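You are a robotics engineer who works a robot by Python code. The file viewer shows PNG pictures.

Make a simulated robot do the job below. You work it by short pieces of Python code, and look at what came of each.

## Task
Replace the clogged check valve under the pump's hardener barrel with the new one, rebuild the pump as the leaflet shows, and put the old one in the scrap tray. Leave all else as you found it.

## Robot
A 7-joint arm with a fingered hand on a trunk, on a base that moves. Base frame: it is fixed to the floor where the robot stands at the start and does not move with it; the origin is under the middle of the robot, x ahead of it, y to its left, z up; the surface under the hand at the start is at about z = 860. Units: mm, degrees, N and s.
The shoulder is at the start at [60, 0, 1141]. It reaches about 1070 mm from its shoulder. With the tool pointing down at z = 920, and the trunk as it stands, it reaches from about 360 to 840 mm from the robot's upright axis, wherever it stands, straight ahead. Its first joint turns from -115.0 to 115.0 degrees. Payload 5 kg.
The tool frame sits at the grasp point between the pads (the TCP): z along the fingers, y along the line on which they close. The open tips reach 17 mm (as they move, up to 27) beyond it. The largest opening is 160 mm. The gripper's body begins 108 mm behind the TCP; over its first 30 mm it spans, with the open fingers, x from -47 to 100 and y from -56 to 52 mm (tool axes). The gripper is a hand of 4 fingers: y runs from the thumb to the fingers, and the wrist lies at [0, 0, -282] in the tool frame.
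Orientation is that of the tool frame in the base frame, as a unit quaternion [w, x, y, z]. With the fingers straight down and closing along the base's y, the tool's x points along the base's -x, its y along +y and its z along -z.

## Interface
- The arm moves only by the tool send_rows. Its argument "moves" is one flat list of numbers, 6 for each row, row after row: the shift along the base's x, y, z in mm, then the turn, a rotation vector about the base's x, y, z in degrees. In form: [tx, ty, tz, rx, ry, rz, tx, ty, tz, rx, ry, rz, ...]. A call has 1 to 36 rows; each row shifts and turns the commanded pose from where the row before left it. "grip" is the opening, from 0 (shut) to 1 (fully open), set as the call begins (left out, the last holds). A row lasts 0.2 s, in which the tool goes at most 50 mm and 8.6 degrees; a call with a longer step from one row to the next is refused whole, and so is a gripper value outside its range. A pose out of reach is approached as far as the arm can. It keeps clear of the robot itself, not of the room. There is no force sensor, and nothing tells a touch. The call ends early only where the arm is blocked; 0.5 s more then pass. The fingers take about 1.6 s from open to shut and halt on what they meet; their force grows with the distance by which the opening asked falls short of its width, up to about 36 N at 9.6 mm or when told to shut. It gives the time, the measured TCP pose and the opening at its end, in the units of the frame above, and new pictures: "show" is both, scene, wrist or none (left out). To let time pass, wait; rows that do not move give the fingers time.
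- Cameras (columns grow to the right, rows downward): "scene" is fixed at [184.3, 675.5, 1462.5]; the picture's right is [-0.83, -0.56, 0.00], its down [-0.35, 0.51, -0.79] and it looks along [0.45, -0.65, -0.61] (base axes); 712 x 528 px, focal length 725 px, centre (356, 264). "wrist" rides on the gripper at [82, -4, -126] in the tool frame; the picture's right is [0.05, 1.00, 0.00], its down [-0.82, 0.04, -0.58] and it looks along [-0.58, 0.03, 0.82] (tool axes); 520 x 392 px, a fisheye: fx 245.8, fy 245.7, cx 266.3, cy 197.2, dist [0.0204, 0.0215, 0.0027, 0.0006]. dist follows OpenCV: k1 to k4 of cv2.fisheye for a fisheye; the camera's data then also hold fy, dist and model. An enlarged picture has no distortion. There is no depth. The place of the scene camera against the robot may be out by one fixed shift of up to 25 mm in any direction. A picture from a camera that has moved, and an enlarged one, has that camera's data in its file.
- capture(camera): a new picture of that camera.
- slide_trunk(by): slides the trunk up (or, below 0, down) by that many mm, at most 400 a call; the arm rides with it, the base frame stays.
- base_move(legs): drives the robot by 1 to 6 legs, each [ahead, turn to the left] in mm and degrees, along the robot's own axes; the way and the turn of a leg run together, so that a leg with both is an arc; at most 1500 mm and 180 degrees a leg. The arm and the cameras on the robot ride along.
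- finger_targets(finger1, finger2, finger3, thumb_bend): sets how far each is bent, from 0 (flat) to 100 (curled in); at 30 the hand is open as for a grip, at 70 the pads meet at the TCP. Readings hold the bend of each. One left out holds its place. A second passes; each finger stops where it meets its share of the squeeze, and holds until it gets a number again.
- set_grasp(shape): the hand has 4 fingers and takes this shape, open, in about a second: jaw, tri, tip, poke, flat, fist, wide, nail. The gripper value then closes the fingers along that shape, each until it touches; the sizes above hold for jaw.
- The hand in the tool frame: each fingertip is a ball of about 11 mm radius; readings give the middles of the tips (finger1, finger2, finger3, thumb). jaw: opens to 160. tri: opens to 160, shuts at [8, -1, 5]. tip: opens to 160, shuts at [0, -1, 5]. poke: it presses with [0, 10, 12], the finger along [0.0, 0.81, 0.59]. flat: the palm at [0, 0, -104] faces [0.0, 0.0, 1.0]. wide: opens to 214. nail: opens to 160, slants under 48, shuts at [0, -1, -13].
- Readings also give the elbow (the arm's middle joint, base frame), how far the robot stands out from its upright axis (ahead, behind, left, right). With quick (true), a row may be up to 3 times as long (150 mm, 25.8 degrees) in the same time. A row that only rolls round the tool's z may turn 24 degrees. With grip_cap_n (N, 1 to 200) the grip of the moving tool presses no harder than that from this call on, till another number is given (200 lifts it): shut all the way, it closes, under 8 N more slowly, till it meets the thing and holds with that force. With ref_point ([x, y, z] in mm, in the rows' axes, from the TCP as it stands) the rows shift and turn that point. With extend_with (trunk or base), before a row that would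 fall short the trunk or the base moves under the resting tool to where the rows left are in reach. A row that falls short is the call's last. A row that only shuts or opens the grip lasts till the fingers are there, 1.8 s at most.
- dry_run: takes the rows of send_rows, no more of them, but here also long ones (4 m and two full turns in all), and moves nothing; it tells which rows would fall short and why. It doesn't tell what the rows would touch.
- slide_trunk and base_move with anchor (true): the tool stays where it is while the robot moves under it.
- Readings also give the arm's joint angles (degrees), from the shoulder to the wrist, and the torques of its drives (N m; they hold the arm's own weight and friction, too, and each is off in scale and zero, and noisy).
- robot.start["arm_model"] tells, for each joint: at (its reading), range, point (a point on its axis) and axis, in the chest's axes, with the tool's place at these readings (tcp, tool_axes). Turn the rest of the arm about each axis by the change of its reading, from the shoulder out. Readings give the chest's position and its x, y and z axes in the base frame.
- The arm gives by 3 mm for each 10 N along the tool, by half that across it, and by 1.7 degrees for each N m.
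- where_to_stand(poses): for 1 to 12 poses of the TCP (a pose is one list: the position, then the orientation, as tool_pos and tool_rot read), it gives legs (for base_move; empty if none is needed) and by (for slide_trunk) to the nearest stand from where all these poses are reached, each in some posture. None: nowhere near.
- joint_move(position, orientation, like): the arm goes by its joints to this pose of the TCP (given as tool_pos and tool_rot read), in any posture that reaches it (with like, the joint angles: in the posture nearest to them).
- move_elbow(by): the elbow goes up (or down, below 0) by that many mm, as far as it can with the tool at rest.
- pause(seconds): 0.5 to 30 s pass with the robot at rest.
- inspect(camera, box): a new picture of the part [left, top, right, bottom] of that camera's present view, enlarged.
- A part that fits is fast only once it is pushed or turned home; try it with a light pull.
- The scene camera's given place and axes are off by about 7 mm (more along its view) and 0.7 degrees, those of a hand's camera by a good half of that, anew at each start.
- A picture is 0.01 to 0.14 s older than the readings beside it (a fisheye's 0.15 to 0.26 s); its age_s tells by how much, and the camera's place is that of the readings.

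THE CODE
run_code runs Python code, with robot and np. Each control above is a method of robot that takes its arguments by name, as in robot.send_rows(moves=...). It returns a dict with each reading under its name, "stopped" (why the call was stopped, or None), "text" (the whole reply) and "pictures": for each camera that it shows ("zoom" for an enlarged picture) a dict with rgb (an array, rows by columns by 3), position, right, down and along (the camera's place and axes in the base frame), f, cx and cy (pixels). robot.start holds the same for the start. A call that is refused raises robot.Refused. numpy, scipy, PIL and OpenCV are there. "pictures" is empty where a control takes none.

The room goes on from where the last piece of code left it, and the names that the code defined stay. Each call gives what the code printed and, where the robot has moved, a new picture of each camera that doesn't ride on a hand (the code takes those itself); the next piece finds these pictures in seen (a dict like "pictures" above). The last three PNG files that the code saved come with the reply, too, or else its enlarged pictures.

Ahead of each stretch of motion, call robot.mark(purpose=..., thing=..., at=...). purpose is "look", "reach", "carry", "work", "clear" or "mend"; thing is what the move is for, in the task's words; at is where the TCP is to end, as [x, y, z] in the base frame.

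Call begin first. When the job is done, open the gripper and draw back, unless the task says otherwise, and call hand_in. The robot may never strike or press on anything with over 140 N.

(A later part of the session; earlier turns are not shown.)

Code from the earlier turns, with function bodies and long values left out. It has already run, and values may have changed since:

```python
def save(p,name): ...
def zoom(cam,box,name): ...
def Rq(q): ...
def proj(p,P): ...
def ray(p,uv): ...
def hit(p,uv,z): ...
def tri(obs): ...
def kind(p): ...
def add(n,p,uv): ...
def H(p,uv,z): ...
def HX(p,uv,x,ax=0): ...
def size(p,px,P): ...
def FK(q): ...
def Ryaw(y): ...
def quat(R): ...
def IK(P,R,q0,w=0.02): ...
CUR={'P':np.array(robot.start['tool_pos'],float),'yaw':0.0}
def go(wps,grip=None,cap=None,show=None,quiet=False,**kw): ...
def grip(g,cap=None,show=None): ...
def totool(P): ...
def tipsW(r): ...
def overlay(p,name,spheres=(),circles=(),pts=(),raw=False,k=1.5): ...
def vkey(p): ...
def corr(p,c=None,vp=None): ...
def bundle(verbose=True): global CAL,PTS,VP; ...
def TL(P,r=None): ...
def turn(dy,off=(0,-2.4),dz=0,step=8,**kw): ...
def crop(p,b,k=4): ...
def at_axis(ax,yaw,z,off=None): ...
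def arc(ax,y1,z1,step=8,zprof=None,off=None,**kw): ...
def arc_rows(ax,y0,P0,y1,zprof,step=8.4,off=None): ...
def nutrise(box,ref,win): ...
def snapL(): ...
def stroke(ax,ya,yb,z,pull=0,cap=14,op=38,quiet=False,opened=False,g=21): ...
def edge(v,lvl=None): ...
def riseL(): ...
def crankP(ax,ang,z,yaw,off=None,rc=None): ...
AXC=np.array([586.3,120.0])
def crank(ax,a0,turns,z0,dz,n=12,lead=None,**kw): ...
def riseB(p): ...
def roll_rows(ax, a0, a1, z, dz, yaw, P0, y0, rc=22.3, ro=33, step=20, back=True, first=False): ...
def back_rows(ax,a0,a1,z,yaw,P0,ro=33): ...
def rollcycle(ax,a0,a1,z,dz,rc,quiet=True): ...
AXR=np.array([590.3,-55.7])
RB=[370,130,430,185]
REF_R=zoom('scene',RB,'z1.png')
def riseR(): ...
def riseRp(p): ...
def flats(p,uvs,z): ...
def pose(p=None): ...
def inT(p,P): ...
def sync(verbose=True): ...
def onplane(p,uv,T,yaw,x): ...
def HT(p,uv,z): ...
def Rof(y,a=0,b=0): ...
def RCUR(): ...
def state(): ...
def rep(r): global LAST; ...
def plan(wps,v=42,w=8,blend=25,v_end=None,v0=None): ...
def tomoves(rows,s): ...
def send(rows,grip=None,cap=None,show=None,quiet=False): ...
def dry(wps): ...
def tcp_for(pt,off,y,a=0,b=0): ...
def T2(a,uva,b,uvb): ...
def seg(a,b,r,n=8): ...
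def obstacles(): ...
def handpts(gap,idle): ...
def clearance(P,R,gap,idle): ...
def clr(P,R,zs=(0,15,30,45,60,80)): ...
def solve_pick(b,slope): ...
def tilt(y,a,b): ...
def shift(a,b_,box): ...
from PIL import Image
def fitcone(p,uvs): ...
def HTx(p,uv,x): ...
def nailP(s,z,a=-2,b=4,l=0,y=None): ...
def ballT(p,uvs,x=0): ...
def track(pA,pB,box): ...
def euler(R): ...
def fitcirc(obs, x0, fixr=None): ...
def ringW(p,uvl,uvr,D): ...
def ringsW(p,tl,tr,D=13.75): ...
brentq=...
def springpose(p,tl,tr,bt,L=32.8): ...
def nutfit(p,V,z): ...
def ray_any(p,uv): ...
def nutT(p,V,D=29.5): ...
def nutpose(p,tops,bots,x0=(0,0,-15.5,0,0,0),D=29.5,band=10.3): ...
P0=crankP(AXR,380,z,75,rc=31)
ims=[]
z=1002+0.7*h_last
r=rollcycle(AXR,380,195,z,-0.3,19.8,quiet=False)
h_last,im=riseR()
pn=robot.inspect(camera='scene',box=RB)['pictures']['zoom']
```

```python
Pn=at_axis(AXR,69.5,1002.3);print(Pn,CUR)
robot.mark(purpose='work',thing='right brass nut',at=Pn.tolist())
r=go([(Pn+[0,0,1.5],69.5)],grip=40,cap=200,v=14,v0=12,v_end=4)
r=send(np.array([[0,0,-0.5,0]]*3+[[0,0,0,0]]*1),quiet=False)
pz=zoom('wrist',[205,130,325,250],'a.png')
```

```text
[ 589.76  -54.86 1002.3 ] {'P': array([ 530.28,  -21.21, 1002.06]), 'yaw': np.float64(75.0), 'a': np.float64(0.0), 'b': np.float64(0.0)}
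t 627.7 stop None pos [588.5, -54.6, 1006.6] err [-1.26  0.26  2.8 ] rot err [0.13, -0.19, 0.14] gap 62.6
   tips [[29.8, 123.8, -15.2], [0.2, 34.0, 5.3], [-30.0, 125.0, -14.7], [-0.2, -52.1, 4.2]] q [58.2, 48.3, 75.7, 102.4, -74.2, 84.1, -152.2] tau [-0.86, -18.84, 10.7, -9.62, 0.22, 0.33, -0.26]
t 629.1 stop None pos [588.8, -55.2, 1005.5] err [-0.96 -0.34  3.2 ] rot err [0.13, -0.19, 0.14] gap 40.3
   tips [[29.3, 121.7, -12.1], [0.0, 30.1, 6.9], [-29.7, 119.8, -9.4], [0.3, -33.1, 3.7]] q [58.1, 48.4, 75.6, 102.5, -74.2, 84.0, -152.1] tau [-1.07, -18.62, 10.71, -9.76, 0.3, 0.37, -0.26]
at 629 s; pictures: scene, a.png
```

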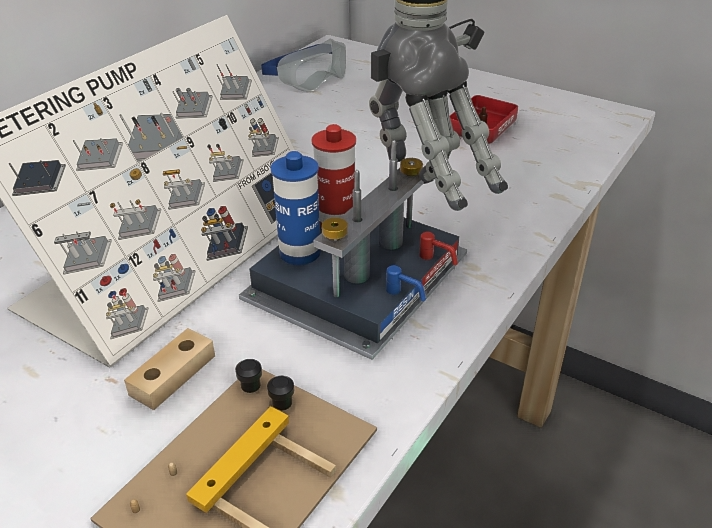

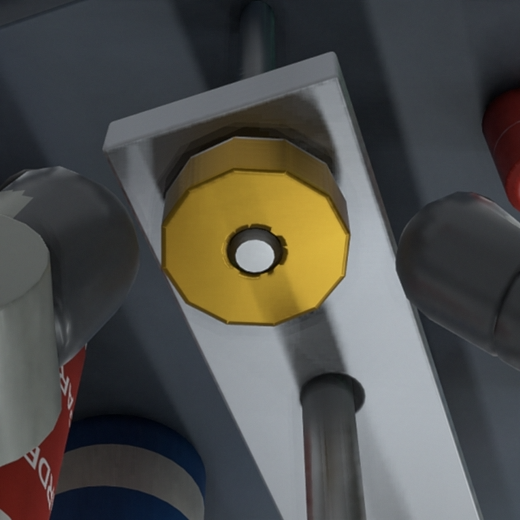

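```python
sync();print(CUR)
V=[(165,220),(191,185),(232,170),(286,171),(329,196),(350,234),(345,276),(316,309),(275,325),(227,323),(186,302),(163,264)]
c,ph=nutT(pz,V);print(c,ph,pose(pz)[0]+pose(pz)[1].apply(c))
print(ballT(pz,[(70,172),(105,188),(132,222),(138,255),(125,292)]),ballT(pz,[(440,198),(413,217),(397,250),(400,282),(420,312)]))
```

```text
sync [-0.67  0.2   2.73]
{'P': array([ 589.09,  -54.65, 1005.03]), 'yaw': np.float64(69.5), 'a': np.float64(0.0), 'b': np.float64(0.0)}
[ 1.37 -1.29  4.93] 0.9430427592873674 [589.71 -57.97 999.91]
(array([ -0.  , -31.54,   4.62]), np.float64(12.043658542771931)) (array([ 0.  , 31.64,  6.52]), np.float64(10.586018336380484))
at 629 s; pictures: scene
```

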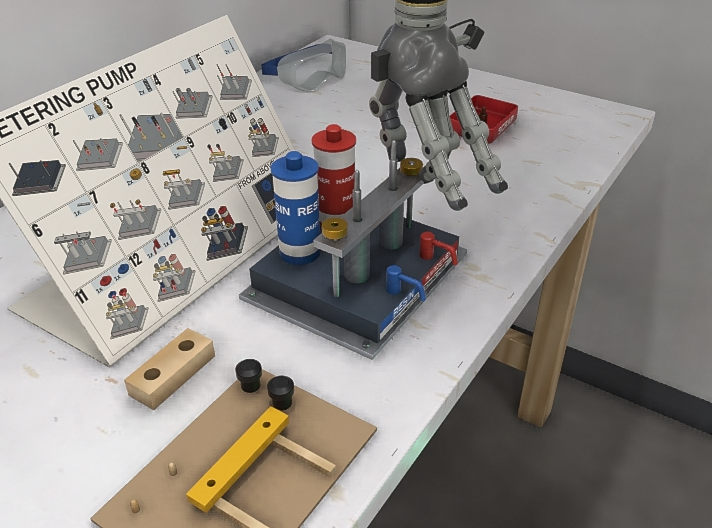

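```python
axn=CUR['P']+RCUR().apply(c);print(axn)
offp=[0,0.6,0]
def Pat(ax,y,z): 
    p=tcp_for([ax[0],ax[1],0],offp,y,0,0);p[2]=z;return p
zt=CUR['P'][2]-3.2
r=go([(Pat(axn,78,zt),78)],v=3,w=5)
r=grip(15,cap=22)
pz1=zoom('wrist',[205,130,325,250],'a.png')
r=go([(Pat(axn,61,zt),61)],v=3,w=4,v0=2,v_end=1.5)
pz2=zoom('wrist',[205,130,325,250],'b.png')
```

```text
[ 589.82  -56.39 1000.1 ]
t 630.6 stop None pos [590.0, -57.1, 1000.4] err [-0.41 -0.59 -1.43] rot err [0.07, -0.09, 0.07] gap 40.3
   tips [[29.5, 124.4, -14.8], [0.0, 30.1, 6.9], [-29.9, 124.6, -13.9], [0.3, -33.1, 3.7]] q [58.1, 49.5, 75.9, 102.2, -75.5, 84.6, -160.2] tau [-0.58, -18.34, 10.88, -8.45, 0.19, 0.52, -0.19]
t 631.7 stop None pos [589.5, -56.9, 1000.1] err [-0.91 -0.39 -1.73] rot err [0.2, 0.31, 0.23] gap 25.0
   tips [[30.2, 113.4, -6.6], [0.1, 22.3, 6.6], [-30.5, 109.7, -3.5], [-0.4, -24.0, 3.4]] q [57.9, 49.6, 75.8, 101.9, -75.5, 85.0, -160.7] tau [-0.52, -19.8, 11.06, -9.66, 0.07, 0.13, -0.16]
t 633.2 stop None pos [587.3, -61.2, 1002.1] err [-3.05 -4.52  0.27] rot err [-0.11, 0.87, 0.59] gap 24.9
   tips [[29.9, 94.9, 4.9], [-0.1, 23.1, 6.4], [-29.5, 102.6, 2.3], [-0.4, -24.0, 3.4]] q [57.4, 48.8, 74.7, 101.7, -74.7, 85.2, -145.1] tau [-6.03, -18.19, 15.65, -10.56, 1.88, -1.56, 0.28]
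at 633 s; pictures: scene, a.png, b.png
```

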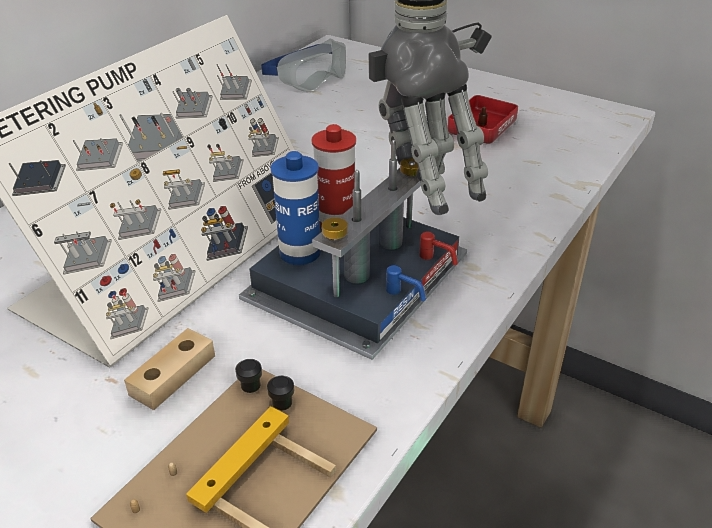

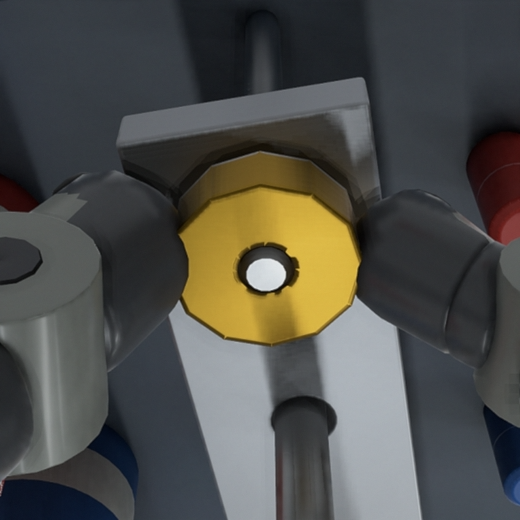

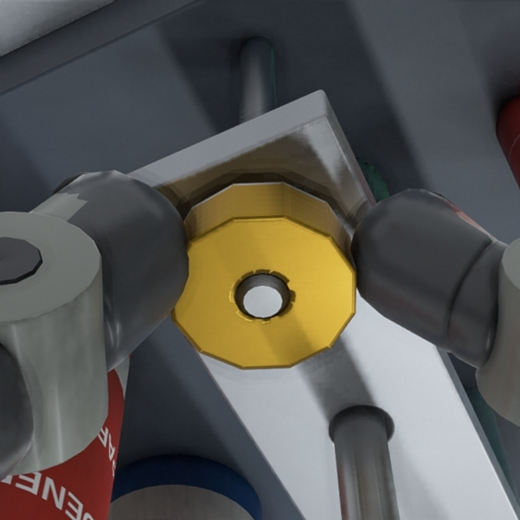

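```python
robot.mark(purpose='clear',thing='right brass nut',at=[570,-50,1085])
r=grip(42)
sync()
r=go([(CUR['P']+[0,0,30],)],v=14,v0=5,v_end=12,quiet=True)
hL=riseL()[0];print('left',hL)
z=1002+0.7*4.6
P0=crankP(AXC,138,z,85,rc=31);print(P0)
robot.mark(purpose='reach',thing='left brass nut',at=P0.tolist())
r=go([((570,-50,1090),66),((P0[0]+5,P0[1]-10,1085),85),(P0+[0,0,25],),(P0,)],grip=160,cap=200,v=28,blend=22,v0=14,v_end=6)
h_last,im=riseR();print('right',h_last)
pn=robot.inspect(camera='scene',box=RB)['pictures']['zoom']
Image.fromarray(np.hstack([crop(REF_R,(300,200,640,500),2),crop(pn,(300,200,640,500),2)])).save('b.png')
pz=zoom('wrist',[60,100,260,300],'a.png')
```

```text
t 634.5 stop None pos [590.3, -56.6, 1002.2] err [-0.05  0.08  0.38] rot err [-0.2, -0.12, -0.07] gap 43.2
   tips [[29.6, 121.5, -11.9], [0.1, 32.1, 5.9], [-29.4, 124.8, -15.3], [-0.6, -34.3, 3.7]] q [57.7, 48.7, 75.1, 102.2, -74.7, 84.1, -143.3] tau [-0.54, -19.29, 10.47, -8.64, 0.3, 0.37, -0.23]
sync [-0.51  0.28  0.02]
left 4.74
[ 471.31  148.79 1005.22]
t 639.2 stop None pos [471.2, 149.1, 1007.5] err [-0.11  0.31  2.28] rot err [-0.08, -0.08, -0.11] gap 159.6
   tips [[30.2, 125.2, -14.7], [-0.3, 91.0, 5.4], [-29.4, 124.8, -15.3], [-0.2, -92.5, 4.6]] q [46.1, 41.7, 85.3, 119.4, -68.8, 77.5, -135.2] tau [0.23, -13.85, 9.3, -9.14, 0.35, 0.51, -0.29]
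right 13.28
at 639 s; pictures: scene, b.png, a.png
```

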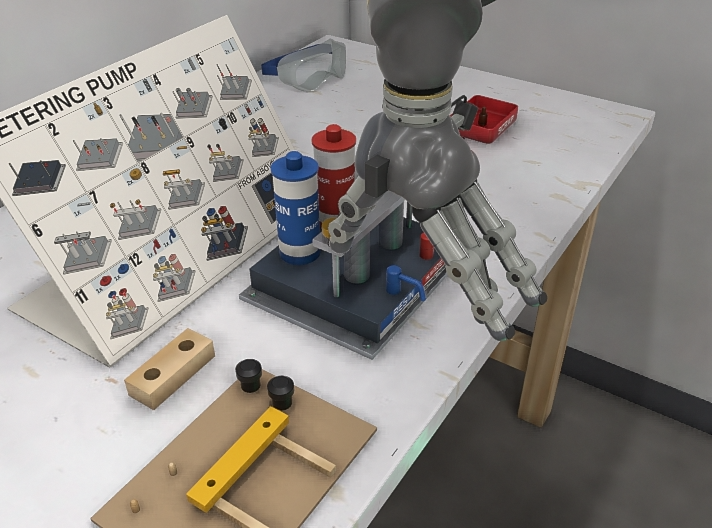

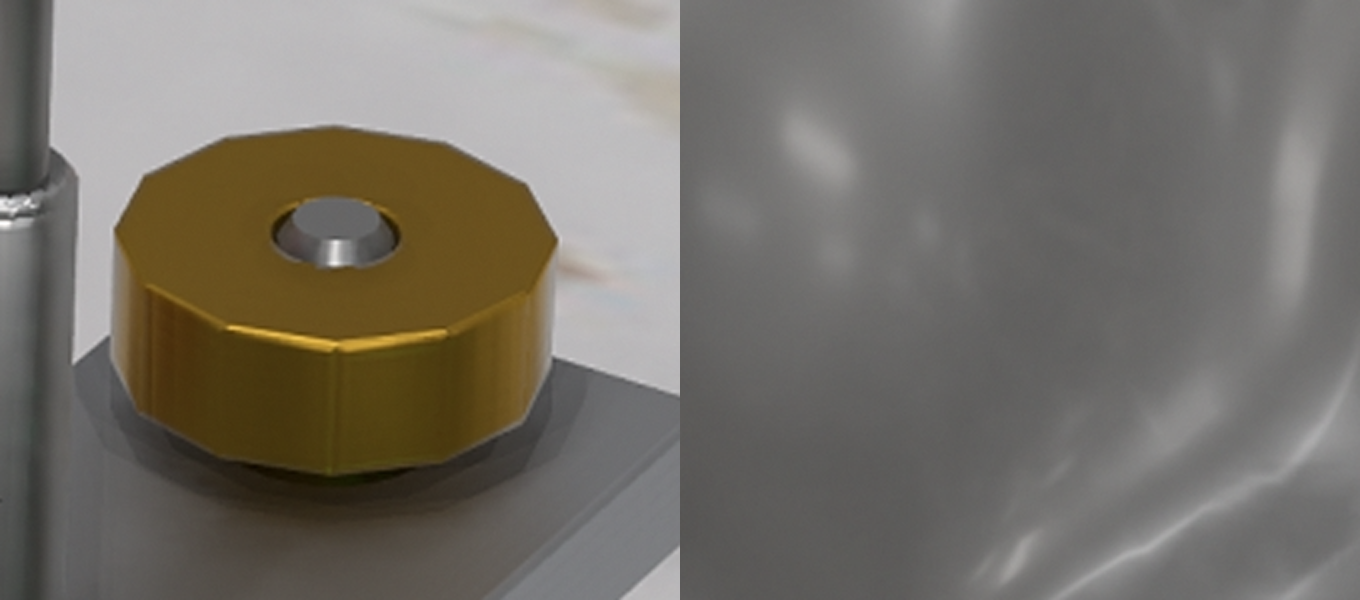

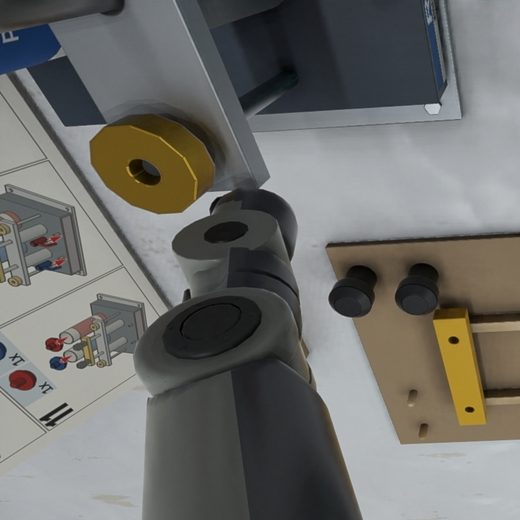

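```python
sync()
robot.mark(purpose='work',thing='left brass nut',at=crankP(AXC,-42,1003,85,rc=31).tolist())
ims=[]
r=send(roll_rows(AXC,138,-42,z,-0.5,85,CUR['P'].copy(),85,rc=19.8,back=False),quiet=False)
hL,im=riseL();print(hL);ims.append(im)
for i in range(2):
    z=1002+0.7*hL
    r=send(roll_rows(AXC,138,-42,z,-0.4,85,CUR['P'].copy(),85,rc=19.8,back=True),quiet=True)
    h0=hL;hL,im=riseL();ims.append(im);print(r['time'],hL,np.array(r['tool_pos'])-CUR['P'])
    if h0-hL<0.12: break
Image.fromarray(np.hstack(ims[-3:])).save('b.png')
```

```text
sync [-0.42  0.37  0.78]
t 641.8 stop None pos [518.4, 106.9, 1003.3] err [ 1.01 -0.4  -1.42] rot err [-0.08, -0.08, 0.06] gap 159.5
   tips [[30.2, 125.2, -14.7], [-0.3, 91.0, 5.4], [-29.4, 124.8, -15.3], [0.3, -89.0, 5.9]] q [47.5, 44.0, 81.1, 113.9, -70.9, 79.3, -143.7] tau [-1.1, -15.56, 9.94, -8.56, 0.39, 0.7, -0.19]
4.15
645.5 3.93 [-0.89 -1.1  -0.11]
649.2 3.26 [ 0.01 -1.9   0.35]
at 649 s; pictures: scene, b.png
```

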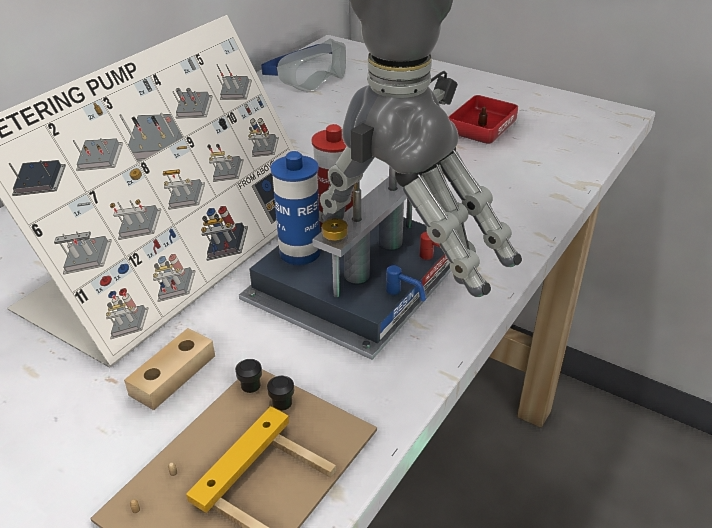

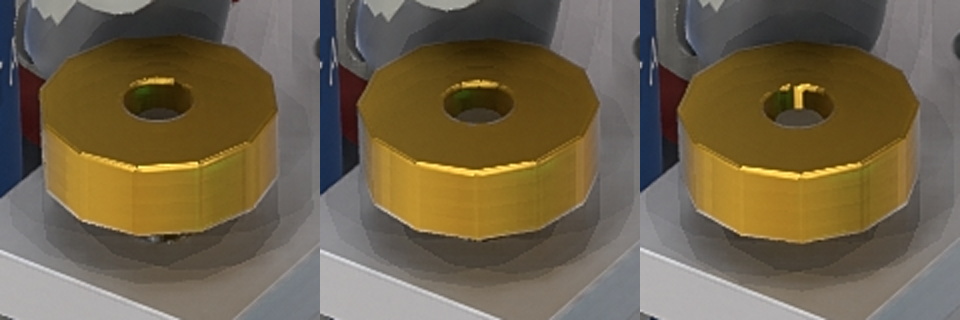

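```python
ims=[]
for i in range(7):
    z=1002.3+0.7*max(hL,0)
    r=send(roll_rows(AXC,138,-42,z,-0.4,85,CUR['P'].copy(),85,rc=19.3,back=True),quiet=True)
    h0=hL;hL,im=riseL();ims.append(im);print(r['time'],hL,np.array(r['tool_pos'])-CUR['P'],r['fingertips'][3])
    sync(False)
    if h0-hL<0.12 or hL<0.08: break
Image.fromarray(np.hstack(ims[-3:])).save('b.png')
```

```text
652.9 2.97 [-1.99 -2.1  -1.38] [-0.7, -89.5, 6.7]
656.6 2.46 [-0.49 -0.5  -0.28] [-0.7, -89.5, 6.7]
660.3 1.96 [-0.49 -0.4  -0.42] [0.2, -88.3, 7.1]
664.0 1.39 [-0.89 -0.2   0.33] [0.2, -88.3, 7.1]
667.7 0.9 [ 0.61 -0.1   1.03] [0.3, -89.1, 5.9]
671.4 0.4 [-0.29 -1.   -0.03] [0.3, -89.1, 5.9]
675.1 0.06 [-1.59 -1.7   0.12] [0.3, -89.1, 5.9]
at 675 s; pictures: scene, b.png
```

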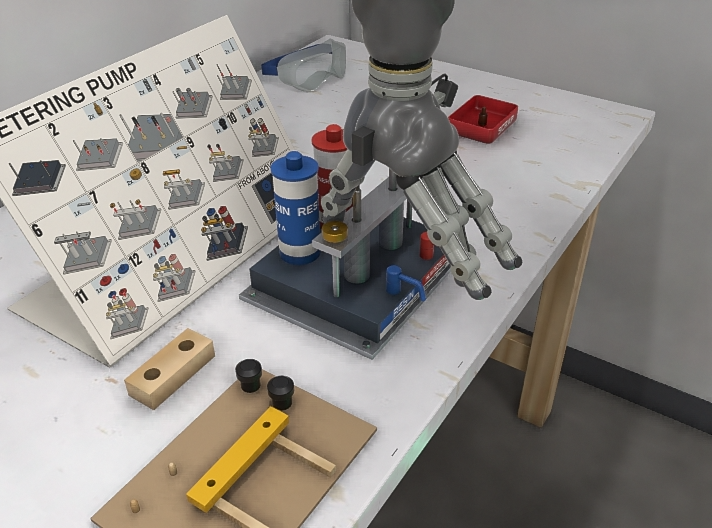

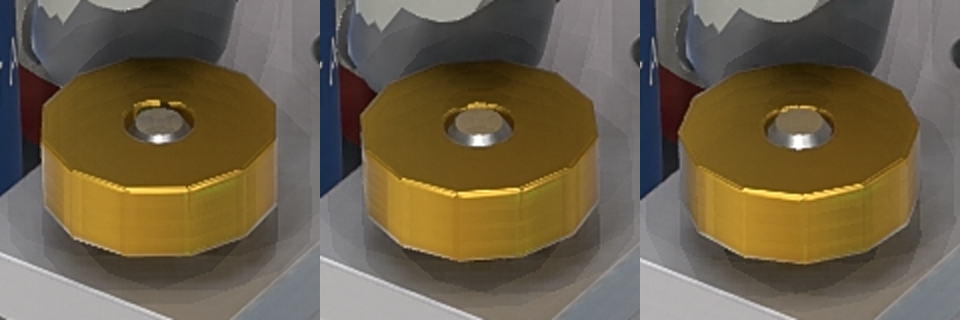

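```python
Pn=Pat([586.0,119.3],103,1002.2)
robot.mark(purpose='work',thing='left brass nut',at=Pn.tolist())
r=go([(Pn+[0,0,1.5],103)],grip=40,cap=200,v=14,v0=12,v_end=4,quiet=True)
r=send(np.array([[0,0,-0.5,0]]*3+[[0,0,0,0]]*1),quiet=False)
pz=zoom('wrist',[205,130,325,250],'a.png')
sv3=zoom('scene',[315,210,357,252],'b.png')
```

```text
t 678.4 stop None pos [585.4, 118.5, 1003.9] err [-1.18 -0.93  1.7 ] rot err [-0.16, -0.02, -0.09] gap 40.0
   tips [[30.5, 123.3, -13.6], [-0.4, 23.0, 4.5], [-30.6, 123.1, -12.8], [-0.8, -33.0, 2.9]] q [37.8, 49.1, 74.6, 100.6, -75.0, 85.1, -167.3] tau [0.38, -20.24, 11.32, -9.68, 0.01, 0.19, -0.21]
at 678 s; pictures: scene, a.png, b.png
```

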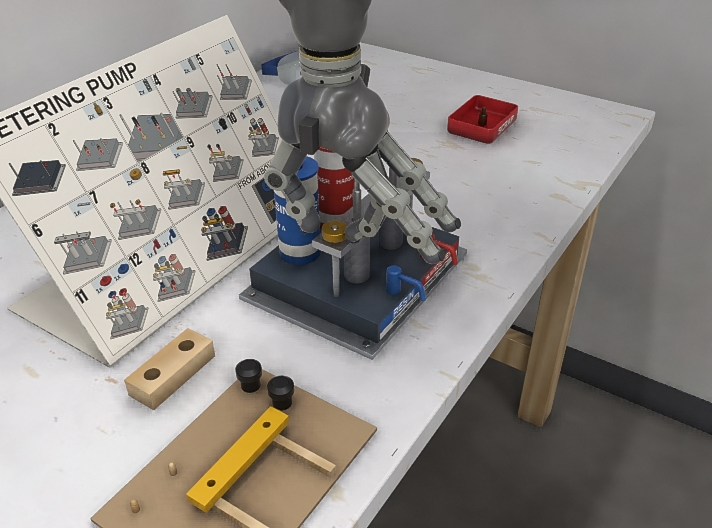

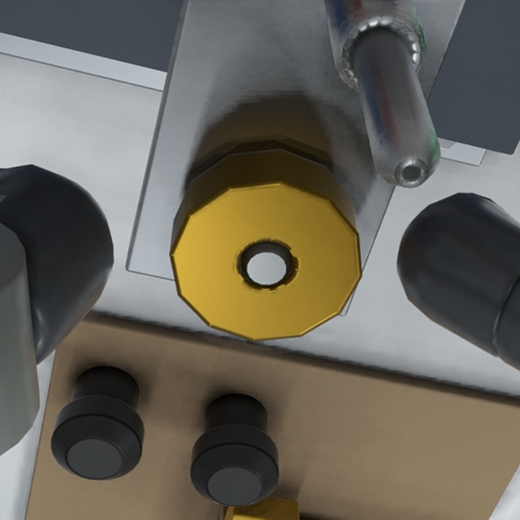

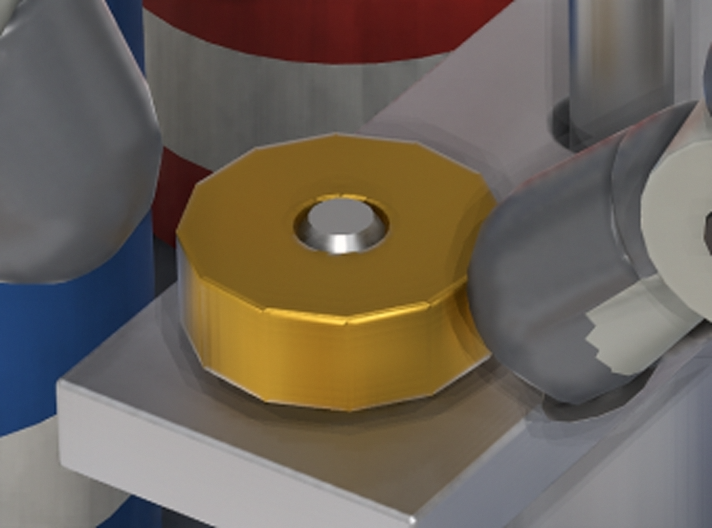

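```python
V=[(171,255),(188,214),(228,188),(280,183),(329,199),(357,233),(361,275),(341,312),(303,335),(256,340),(212,326),(180,295)]
c,ph=nutT(pz,V);print(c,ph,nutfit(pz,V,1000))
sync()
axn=CUR['P']+RCUR().apply(c);print(axn)
zt=axn[2]+1.0;print(zt)
r=go([(Pat(axn,103,zt),103)],v=2,v0=2,v_end=1.5,quiet=True)
r=grip(15,cap=22)
pz1=zoom('wrist',[205,130,325,250],'a.png')
r=go([(Pat(axn,85,zt),85)],v=3,w=4,v0=2,v_end=1.5)
pz2=zoom('wrist',[205,130,325,250],'b.png')
sv4=zoom('scene',[315,210,357,252],'c.png')
```

```text
[-0.03  0.58  3.01] -10.761771235015708 (array([ 585.34,  120.13, 1000.  ]), np.float64(29.658548055132115), np.float64(23.759493942798642))
sync [-0.18 -0.96  1.05]
[ 585.84  118.37 1000.24]
1001.2410818383634
t 680.3 stop None pos [586.2, 118.4, 1000.8] err [-0.22 -0.11 -0.44] rot err [-0.31, 0.54, -0.34] gap 26.3
   tips [[30.1, 107.0, -1.3], [-0.8, 22.7, 5.7], [-29.4, 112.8, -5.8], [0.2, -24.8, 3.9]] q [37.6, 49.3, 74.3, 100.4, -75.0, 85.3, -167.3] tau [-0.59, -19.67, 10.84, -8.56, 0.25, 0.42, -0.38]
t 681.8 stop None pos [586.6, 117.9, 1000.7] err [ 0.17 -0.42 -0.54] rot err [-0.15, 0.33, 0.38] gap 25.6
   tips [[30.2, 93.6, 3.5], [-0.8, 22.7, 5.7], [-30.4, 94.7, 4.5], [-0.6, -24.1, 2.5]] q [37.4, 48.5, 73.5, 100.5, -73.7, 84.2, -150.1] tau [-0.43, -19.7, 10.78, -9.78, 0.37, 0.12, -0.05]
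at 682 s; pictures: scene, a.png, b.png, c.png
```

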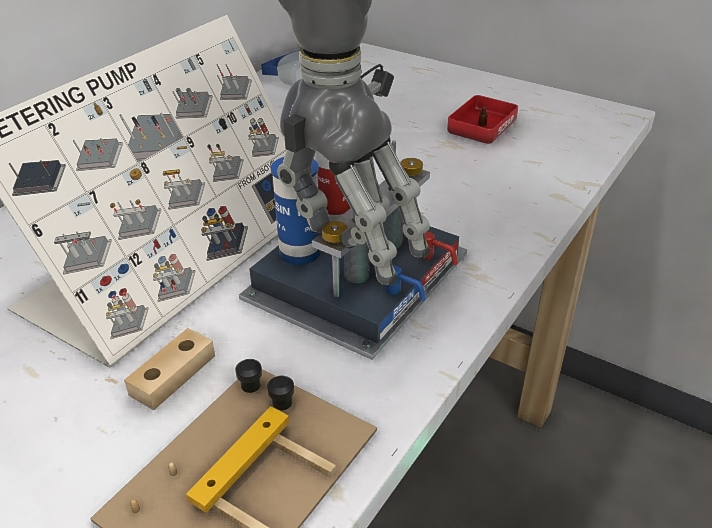

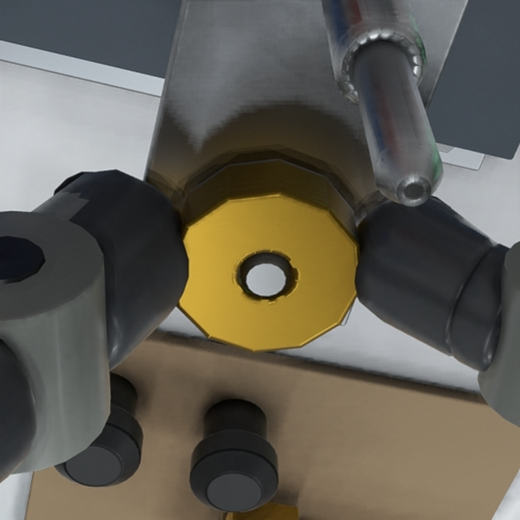

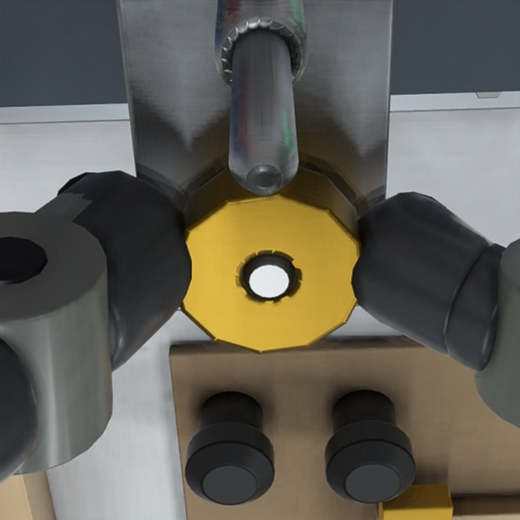

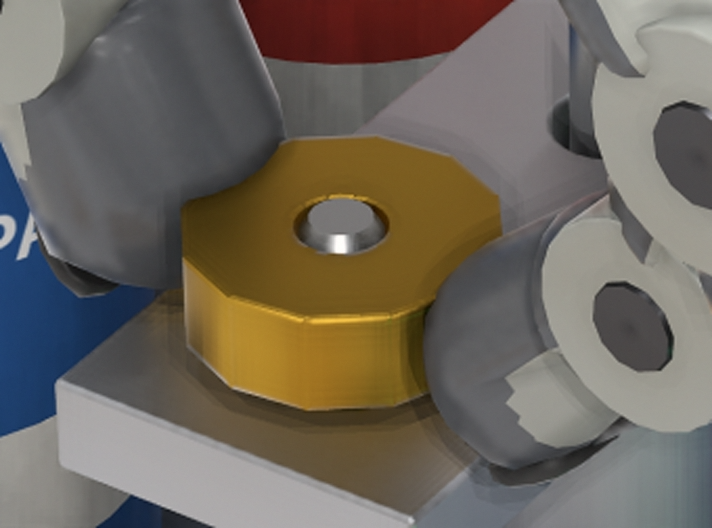

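```python
r=go([(Pat(axn,72,zt+0.3),72)],v=3,w=4,v0=2,v_end=1.5)
pz3=zoom('wrist',[205,130,325,250],'b.png')
sv5=zoom('scene',[315,210,357,252],'c.png')
```

```text
t 683.1 stop None pos [585.3, 118.0, 1000.7] err [-1.11 -0.19 -0.84] rot err [0.1, 0.64, 0.43] gap 25.0
   tips [[30.2, 93.6, 3.5], [-0.8, 22.7, 5.7], [-30.4, 94.7, 4.5], [-0.6, -24.1, 2.5]] q [37.4, 48.0, 72.9, 100.5, -72.6, 83.8, -137.8] tau [-1.79, -19.48, 12.54, -10.36, 0.79, -0.41, 0.1]
at 683 s; pictures: scene, b.png, c.png
```

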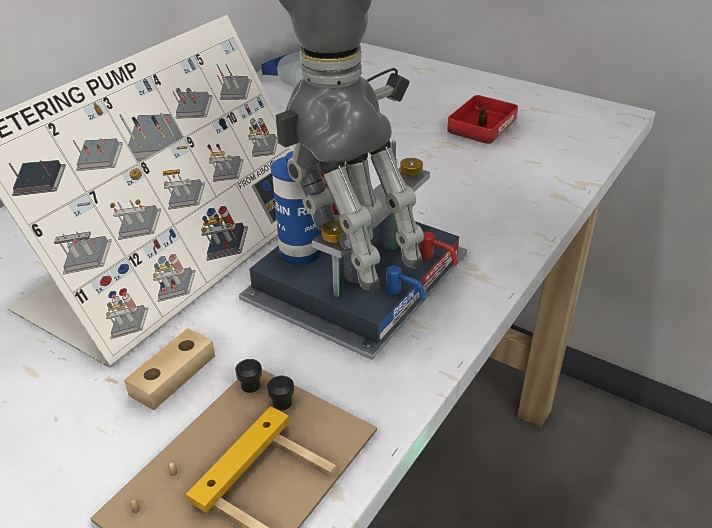

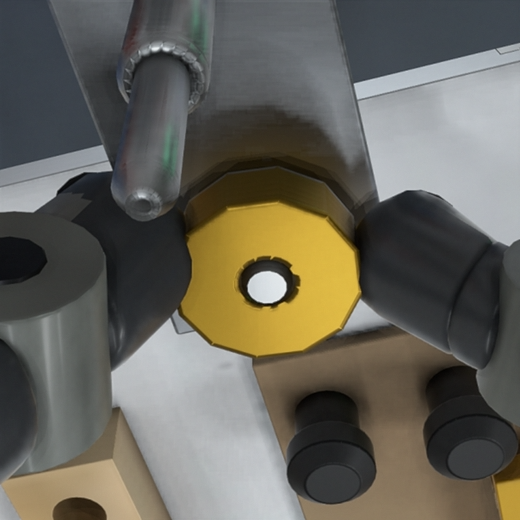

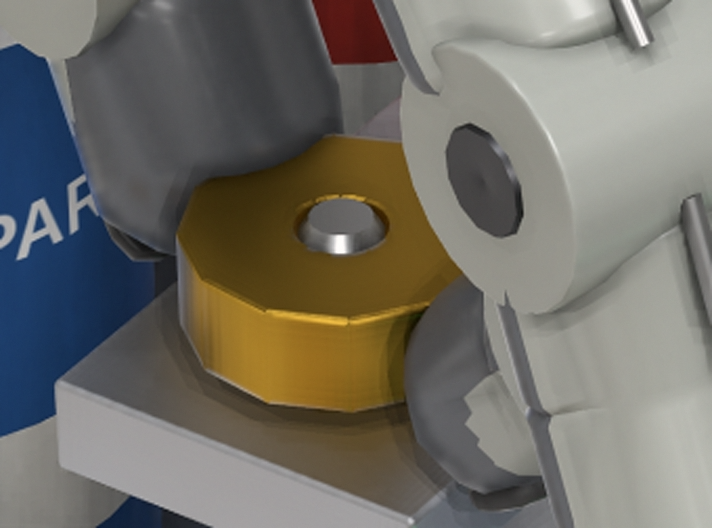

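```python
r=go([(Pat(axn,64,zt+0.5),64)],v=3,w=3,v0=2,v_end=1.5)
pz4=zoom('wrist',[205,130,325,250],'b.png')
h_last=0
h_last,im=riseR();print('right',h_last)
pn=robot.inspect(camera='scene',box=RB)['pictures']['zoom']
Image.fromarray(np.hstack([crop(REF_R,(300,200,640,500),2),crop(pn,(300,200,640,500),2)])).save('c.png')
```

```text
t 684.2 stop None pos [586.3, 117.5, 1001.8] err [-0.08 -0.61  0.06] rot err [-0.06, 0.1, 1.76] gap 24.9
   tips [[30.2, 93.6, 3.5], [-0.3, 23.5, 6.7], [-30.4, 94.7, 4.5], [0.7, -24.6, 4.1]] q [37.2, 47.1, 72.3, 100.8, -71.9, 82.9, -130.8] tau [-0.56, -20.22, 11.28, -10.11, 0.88, -0.08, 0.84]
right -0.37
at 684 s; pictures: scene, b.png, c.png
```

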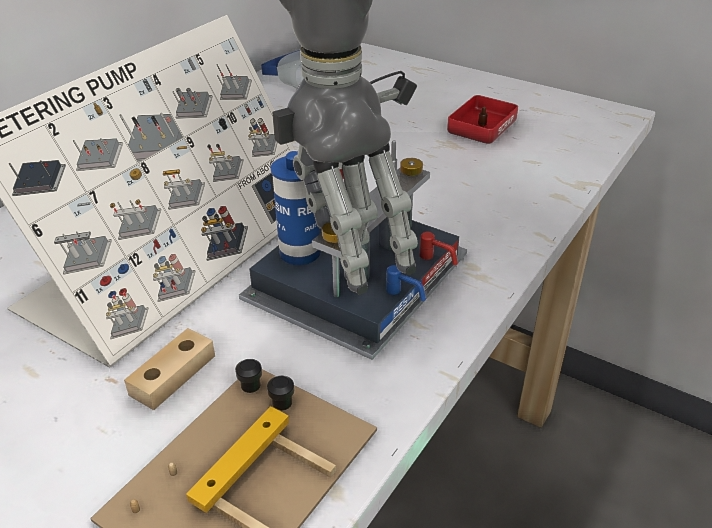

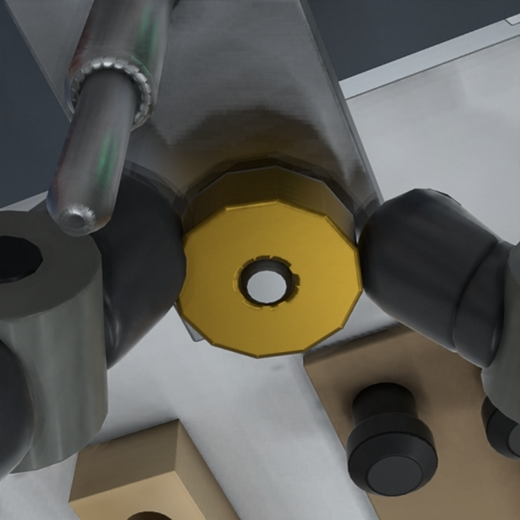

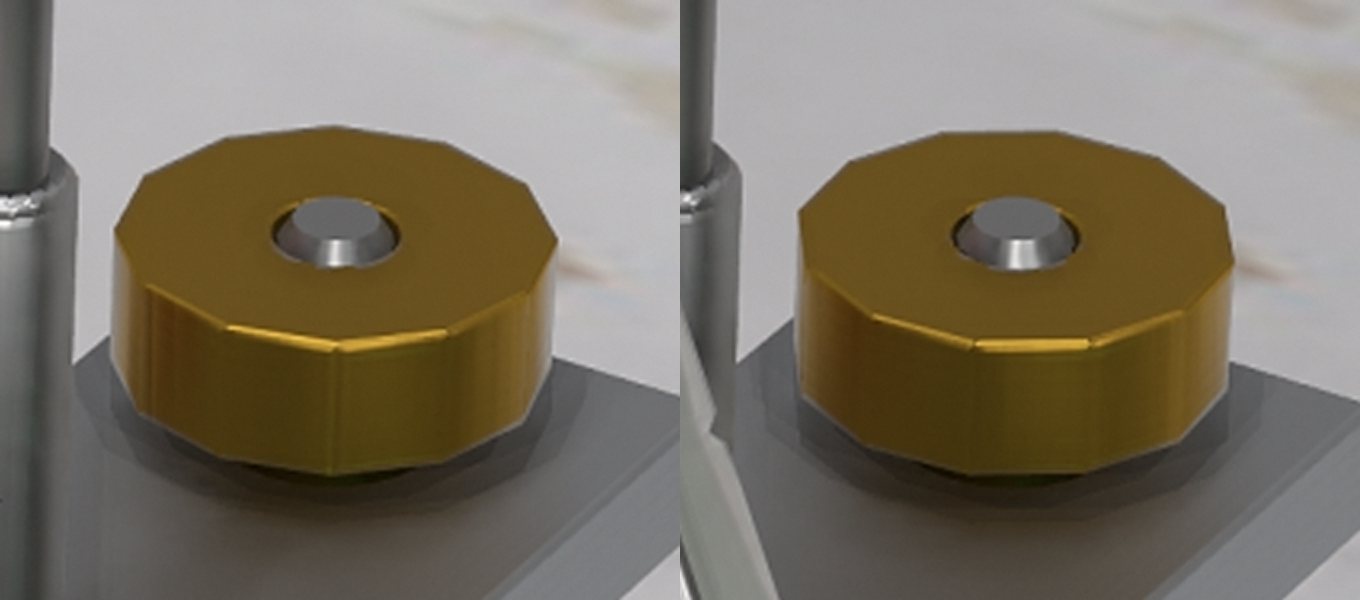

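```python
robot.mark(purpose='clear',thing='left brass nut',at=[580,125,1075])
r=grip(37)
sync()
r=go([(CUR['P']+[-1,0,28],)],v=14,v0=5,v_end=12,quiet=True)
robot.mark(purpose='reach',thing='yoke',at=[534.8,356.6,887.4])
r=go([((578,128,1075),70),((536,340,1030),91.3),((535,357,965),)],v=38,blend=25,v0=16,v_end=12)
r=robot.set_grasp(shape='jaw');rep(r)
r=go([((535,357,917),)],grip=42,cap=200,v=5.5,v0=5.5,v_end=4)
pa=zoom('wrist',[120,60,400,340],'a.png')
pn=zoom('scene',[300,190,440,305],'b.png');print(riseL()[0])
```

```text
t 685.4 stop None pos [586.3, 120.1, 1001.4] err [-0.08  1.99 -0.34] rot err [-0.04, -0.16, 0.01] gap 38.3
   tips [[29.9, 124.4, -14.3], [0.3, 30.1, 5.5], [-29.9, 124.7, -15.6], [0.5, -31.4, 3.7]] q [37.2, 47.0, 72.2, 100.9, -71.8, 82.4, -128.9] tau [0.17, -20.22, 10.61, -9.25, 0.32, 0.28, -0.23]
sync [-0.11  0.91 -0.17]
t 689.1 stop None pos [534.9, 356.2, 964.7] err [-0.1 -0.8 -0.3] rot err [0.16, 0.0, 0.16] gap 38.4
   tips [[29.8, 124.3, -15.1], [0.3, 30.1, 5.5], [-29.9, 124.7, -15.6], [0.5, -31.4, 3.7]] q [5.8, 55.1, 68.1, 91.1, -77.9, 84.8, -133.8] tau [-0.2, -22.96, 11.47, -9.16, 0.22, 0.25, -0.34]
t 690.0 stop None pos [535.2, 356.2, 964.6] err [ 0.2 -0.8 -0.4] rot err [0.16, 0.0, 0.16] gap 159.7
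   tips [[30.5, 91.1, 6.1], [-0.3, 88.0, 6.4], [-29.4, 91.2, 5.9], [0.1, -89.7, 5.9]] q [5.9, 55.1, 68.2, 91.1, -77.9, 84.7, -133.8] tau [-0.6, -23.81, 11.37, -8.86, 0.15, 0.43, -0.35]
t 692.5 stop None pos [534.6, 356.6, 917.7] err [-0.4 -0.4  0.7] rot err [0.16, 0.0, 0.16] gap 43.5
   tips [[30.6, 31.0, 5.9], [0.2, 30.4, 5.4], [-30.3, 30.0, 6.5], [0.2, -35.7, 4.3]] q [5.1, 58.9, 65.9, 92.6, -80.3, 80.4, -130.1] tau [-0.89, -24.53, 12.17, -8.55, 0.36, 0.45, -0.25]
0.05
at 692 s; pictures: scene, a.png, b.png
```

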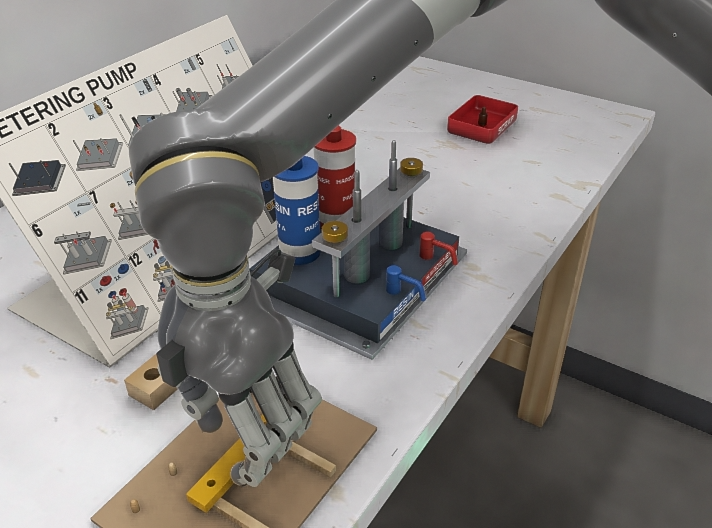

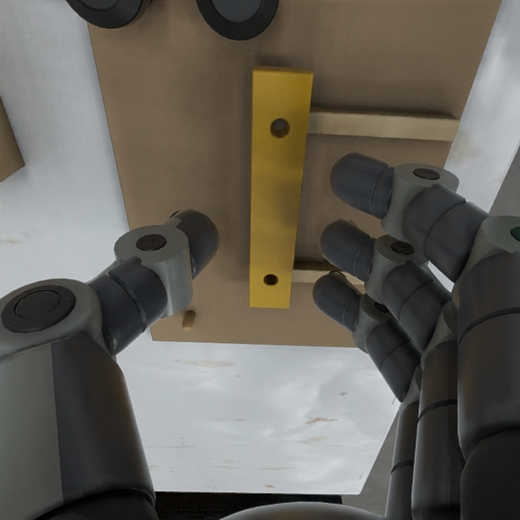

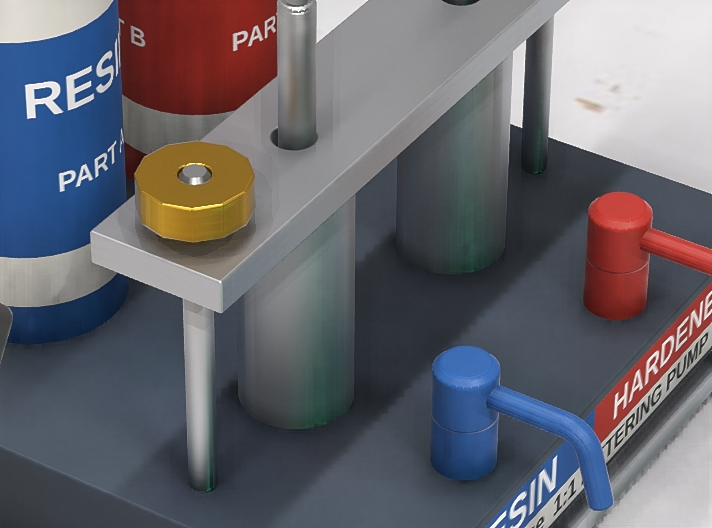

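```python
print(pose(pa)[0],CUR['P'])
hs=np.array([H(pa,uv,887.4) for uv in [(280,127.5),(270.5,280)]]);print(hs,hs.mean(0),np.linalg.norm(hs[0]-hs[1]),np.degrees(np.arctan2(*(hs[1]-hs[0])[[1,0]])))
cs=np.array([H(pa,uv,887.4) for uv in [(253,71),(313,75),(249,307),(289,308)]]);print(cs,cs.mean(0))
print('rails',[H(pa,uv,876.5) for uv in [(330,113),(330,134),(310,270),(310,281)]])
```

```text
[534.14 357.14 916.44] [535. 357. 917.]
[[534.6  315.06 887.4 ]
 [532.31 399.31 887.4 ]] [533.46 357.19 887.4 ] 84.28316485085973 91.5599732178468
[[547.05 294.31 887.4 ]
 [523.53 293.84 887.4 ]
 [543.48 421.06 887.4 ]
 [519.69 420.09 887.4 ]] [533.44 357.33 887.4 ]
rails [array([512.52, 310.16, 876.5 ]), array([510.93, 319.36, 876.5 ]), array([509.07, 399.01, 876.5 ]), array([507.9 , 407.37, 876.5 ])]
at 692 s; pictures: none, as the robot has not moved
```

```python
r=go([((535.2,358.7,903),91.5),((535.2,358.7,887.6),)],v=9,v0=6,v_end=3,blend=4)
r=grip(10,cap=25)
pb=zoom('wrist',[150,70,380,300],'a.png')
robot.mark(purpose='carry',thing='yoke',at=[589,33,1039])
r=go([(CUR['P']+[0,0,22],)],v=8,v0=3,v_end=6)
pc=zoom('wrist',[150,70,380,300],'b.png');print(track(pb,pc,(245,110,305,180)))
sv3=zoom('scene',[340,125,410,205],'c.png')
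```

```text
t 694.0 stop None pos [535.7, 358.5, 888.4] err [ 0.5 -0.2  0.8] rot err [0.08, 0.08, -0.04] gap 43.2
   tips [[30.6, 31.0, 5.9], [0.4, 31.6, 6.8], [-30.3, 31.0, 5.9], [0.1, -34.5, 4.0]] q [4.1, 61.6, 64.4, 92.6, -82.0, 78.3, -128.2] tau [0.26, -23.68, 9.67, -7.18, 0.06, 0.69, -0.28]
t 695.3 stop None pos [534.6, 359.4, 887.7] err [-0.6  0.7  0.1] rot err [0.08, 0.08, -0.2] gap 20.5
   tips [[30.3, 19.9, 5.4], [0.5, 18.7, 6.8], [-30.3, 19.1, 6.0], [-0.5, -22.6, 3.4]] q [4.2, 61.7, 64.4, 92.7, -82.1, 78.2, -127.9] tau [0.79, -24.45, 10.77, -6.79, -0.3, 0.71, -0.34]
t 696.5 stop None pos [534.8, 358.3, 909.3] err [-0.4 -0.4 -0.3] rot err [0.08, -0.08, -0.04] gap 20.3
   tips [[30.3, 19.9, 5.4], [0.5, 18.7, 6.8], [-30.3, 19.1, 6.0], [0.2, -23.1, 3.2]] q [4.6, 59.6, 65.4, 92.6, -80.6, 79.7, -129.5] tau [-0.39, -24.75, 12.06, -8.28, 0.25, 0.49, -0.29]
(np.float32(-1.2), np.float32(0.45), 0.983)
at 696 s; pictures: scene, a.png, b.png, c.png
```

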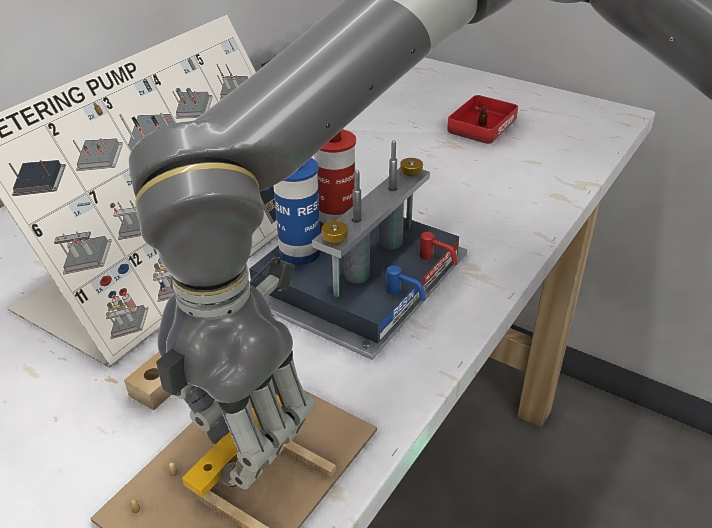

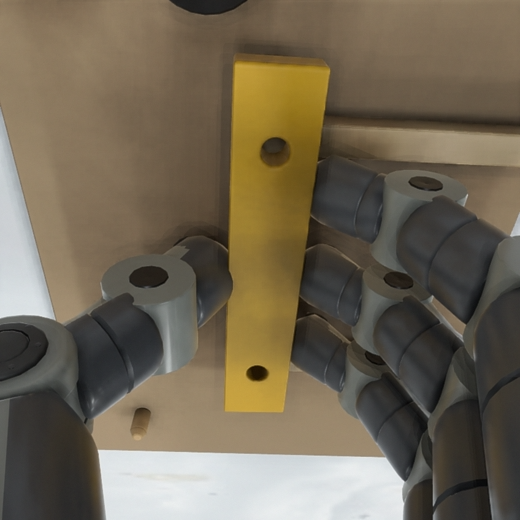

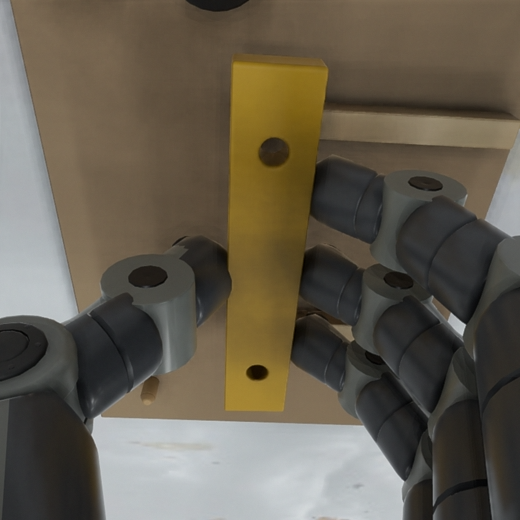

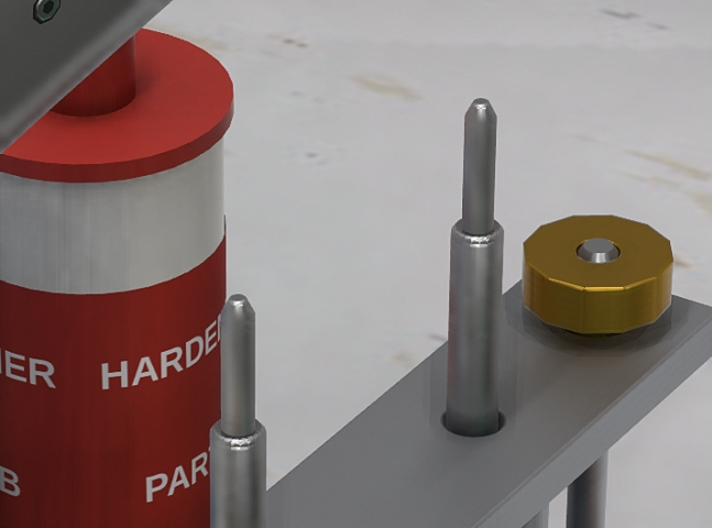

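```python
UVY=[(274,152),(257,372.5)]
zt=brentq(lambda z:np.linalg.norm(HT(pc,UVY[0],z)-HT(pc,UVY[1],z))-84.2,-10,10)
yh=np.array([HT(pc,uv,zt) for uv in UVY]);print(zt,yh)
pins=np.array([H(sv3,(481,101.5),1052.5),H(sv3,(237,298),1052.5)]);print(pins,np.linalg.norm(pins[0]-pins[1]))
yp=np.degrees(np.arctan2(*(pins[1]-pins[0])[[1,0]]));dh=np.degrees(np.arctan2(*(yh[0]-yh[1])[[1,0]]));print(yp,dh)
yy=yp+dh
Pp=tcp_for(np.r_[pins.mean(0)[:2],1068],yh.mean(0),yy,0,0);print(Pp,yy)
chk=Pp+Rof(yy).apply(yh);print(chk)
wps=[((536,350,1010),),((565,220,1092),),((Pp[0],Pp[1],1092),yy),(Pp,)]
rows=plan(wps,v=28,blend=22,v0=9,v_end=5)
mv,_=tomoves(rows,state());d=robot.dry_run(moves=mv)['text'];print(len(rows),d)
if d.startswith('every'):
    r=send(rows)
    pd=zoom('wrist',[150,70,380,300],'a.png')
    sv4=zoom('scene',[325,105,425,205],'b.png')
```

```text
-0.7529211704701453 [[ 44.14   0.9   -0.75]
 [-40.06   0.18  -0.75]]
[[ 591.18  -11.16 1052.5 ]
 [ 588.31   72.47 1052.5 ]] 83.67353863534606
91.96893523181492 0.48575413206354906
[ 590.2    32.72 1067.25] 92.45468936387847
[[ 591.19  -11.42 1068.  ]
 [ 588.3    72.73 1068.  ]]
20 every row is in reach
fingertips at the last pose, as now bent (base frame): [[571.0, 1.0, 1062.0], [571.0, 31.0, 1062.0], [570.0, 61.0, 1062.0], [613.0, 33.0, 1065.0]]
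t 700.9 stop None pos [590.6, 31.6, 1067.6] err [ 0.4  -1.12  0.35] rot err [0.08, -0.08, 0.14] gap 19.8
   tips [[29.3, 18.7, 6.0], [0.5, 18.7, 6.8], [-30.3, 19.1, 6.0], [-0.6, -23.2, 3.6]] q [50.6, 46.0, 81.1, 98.2, -74.4, 93.1, -171.2] tau [-0.01, -18.88, 10.6, -10.72, 0.15, 0.55, -0.28]
at 701 s; pictures: scene, a.png, b.png
```

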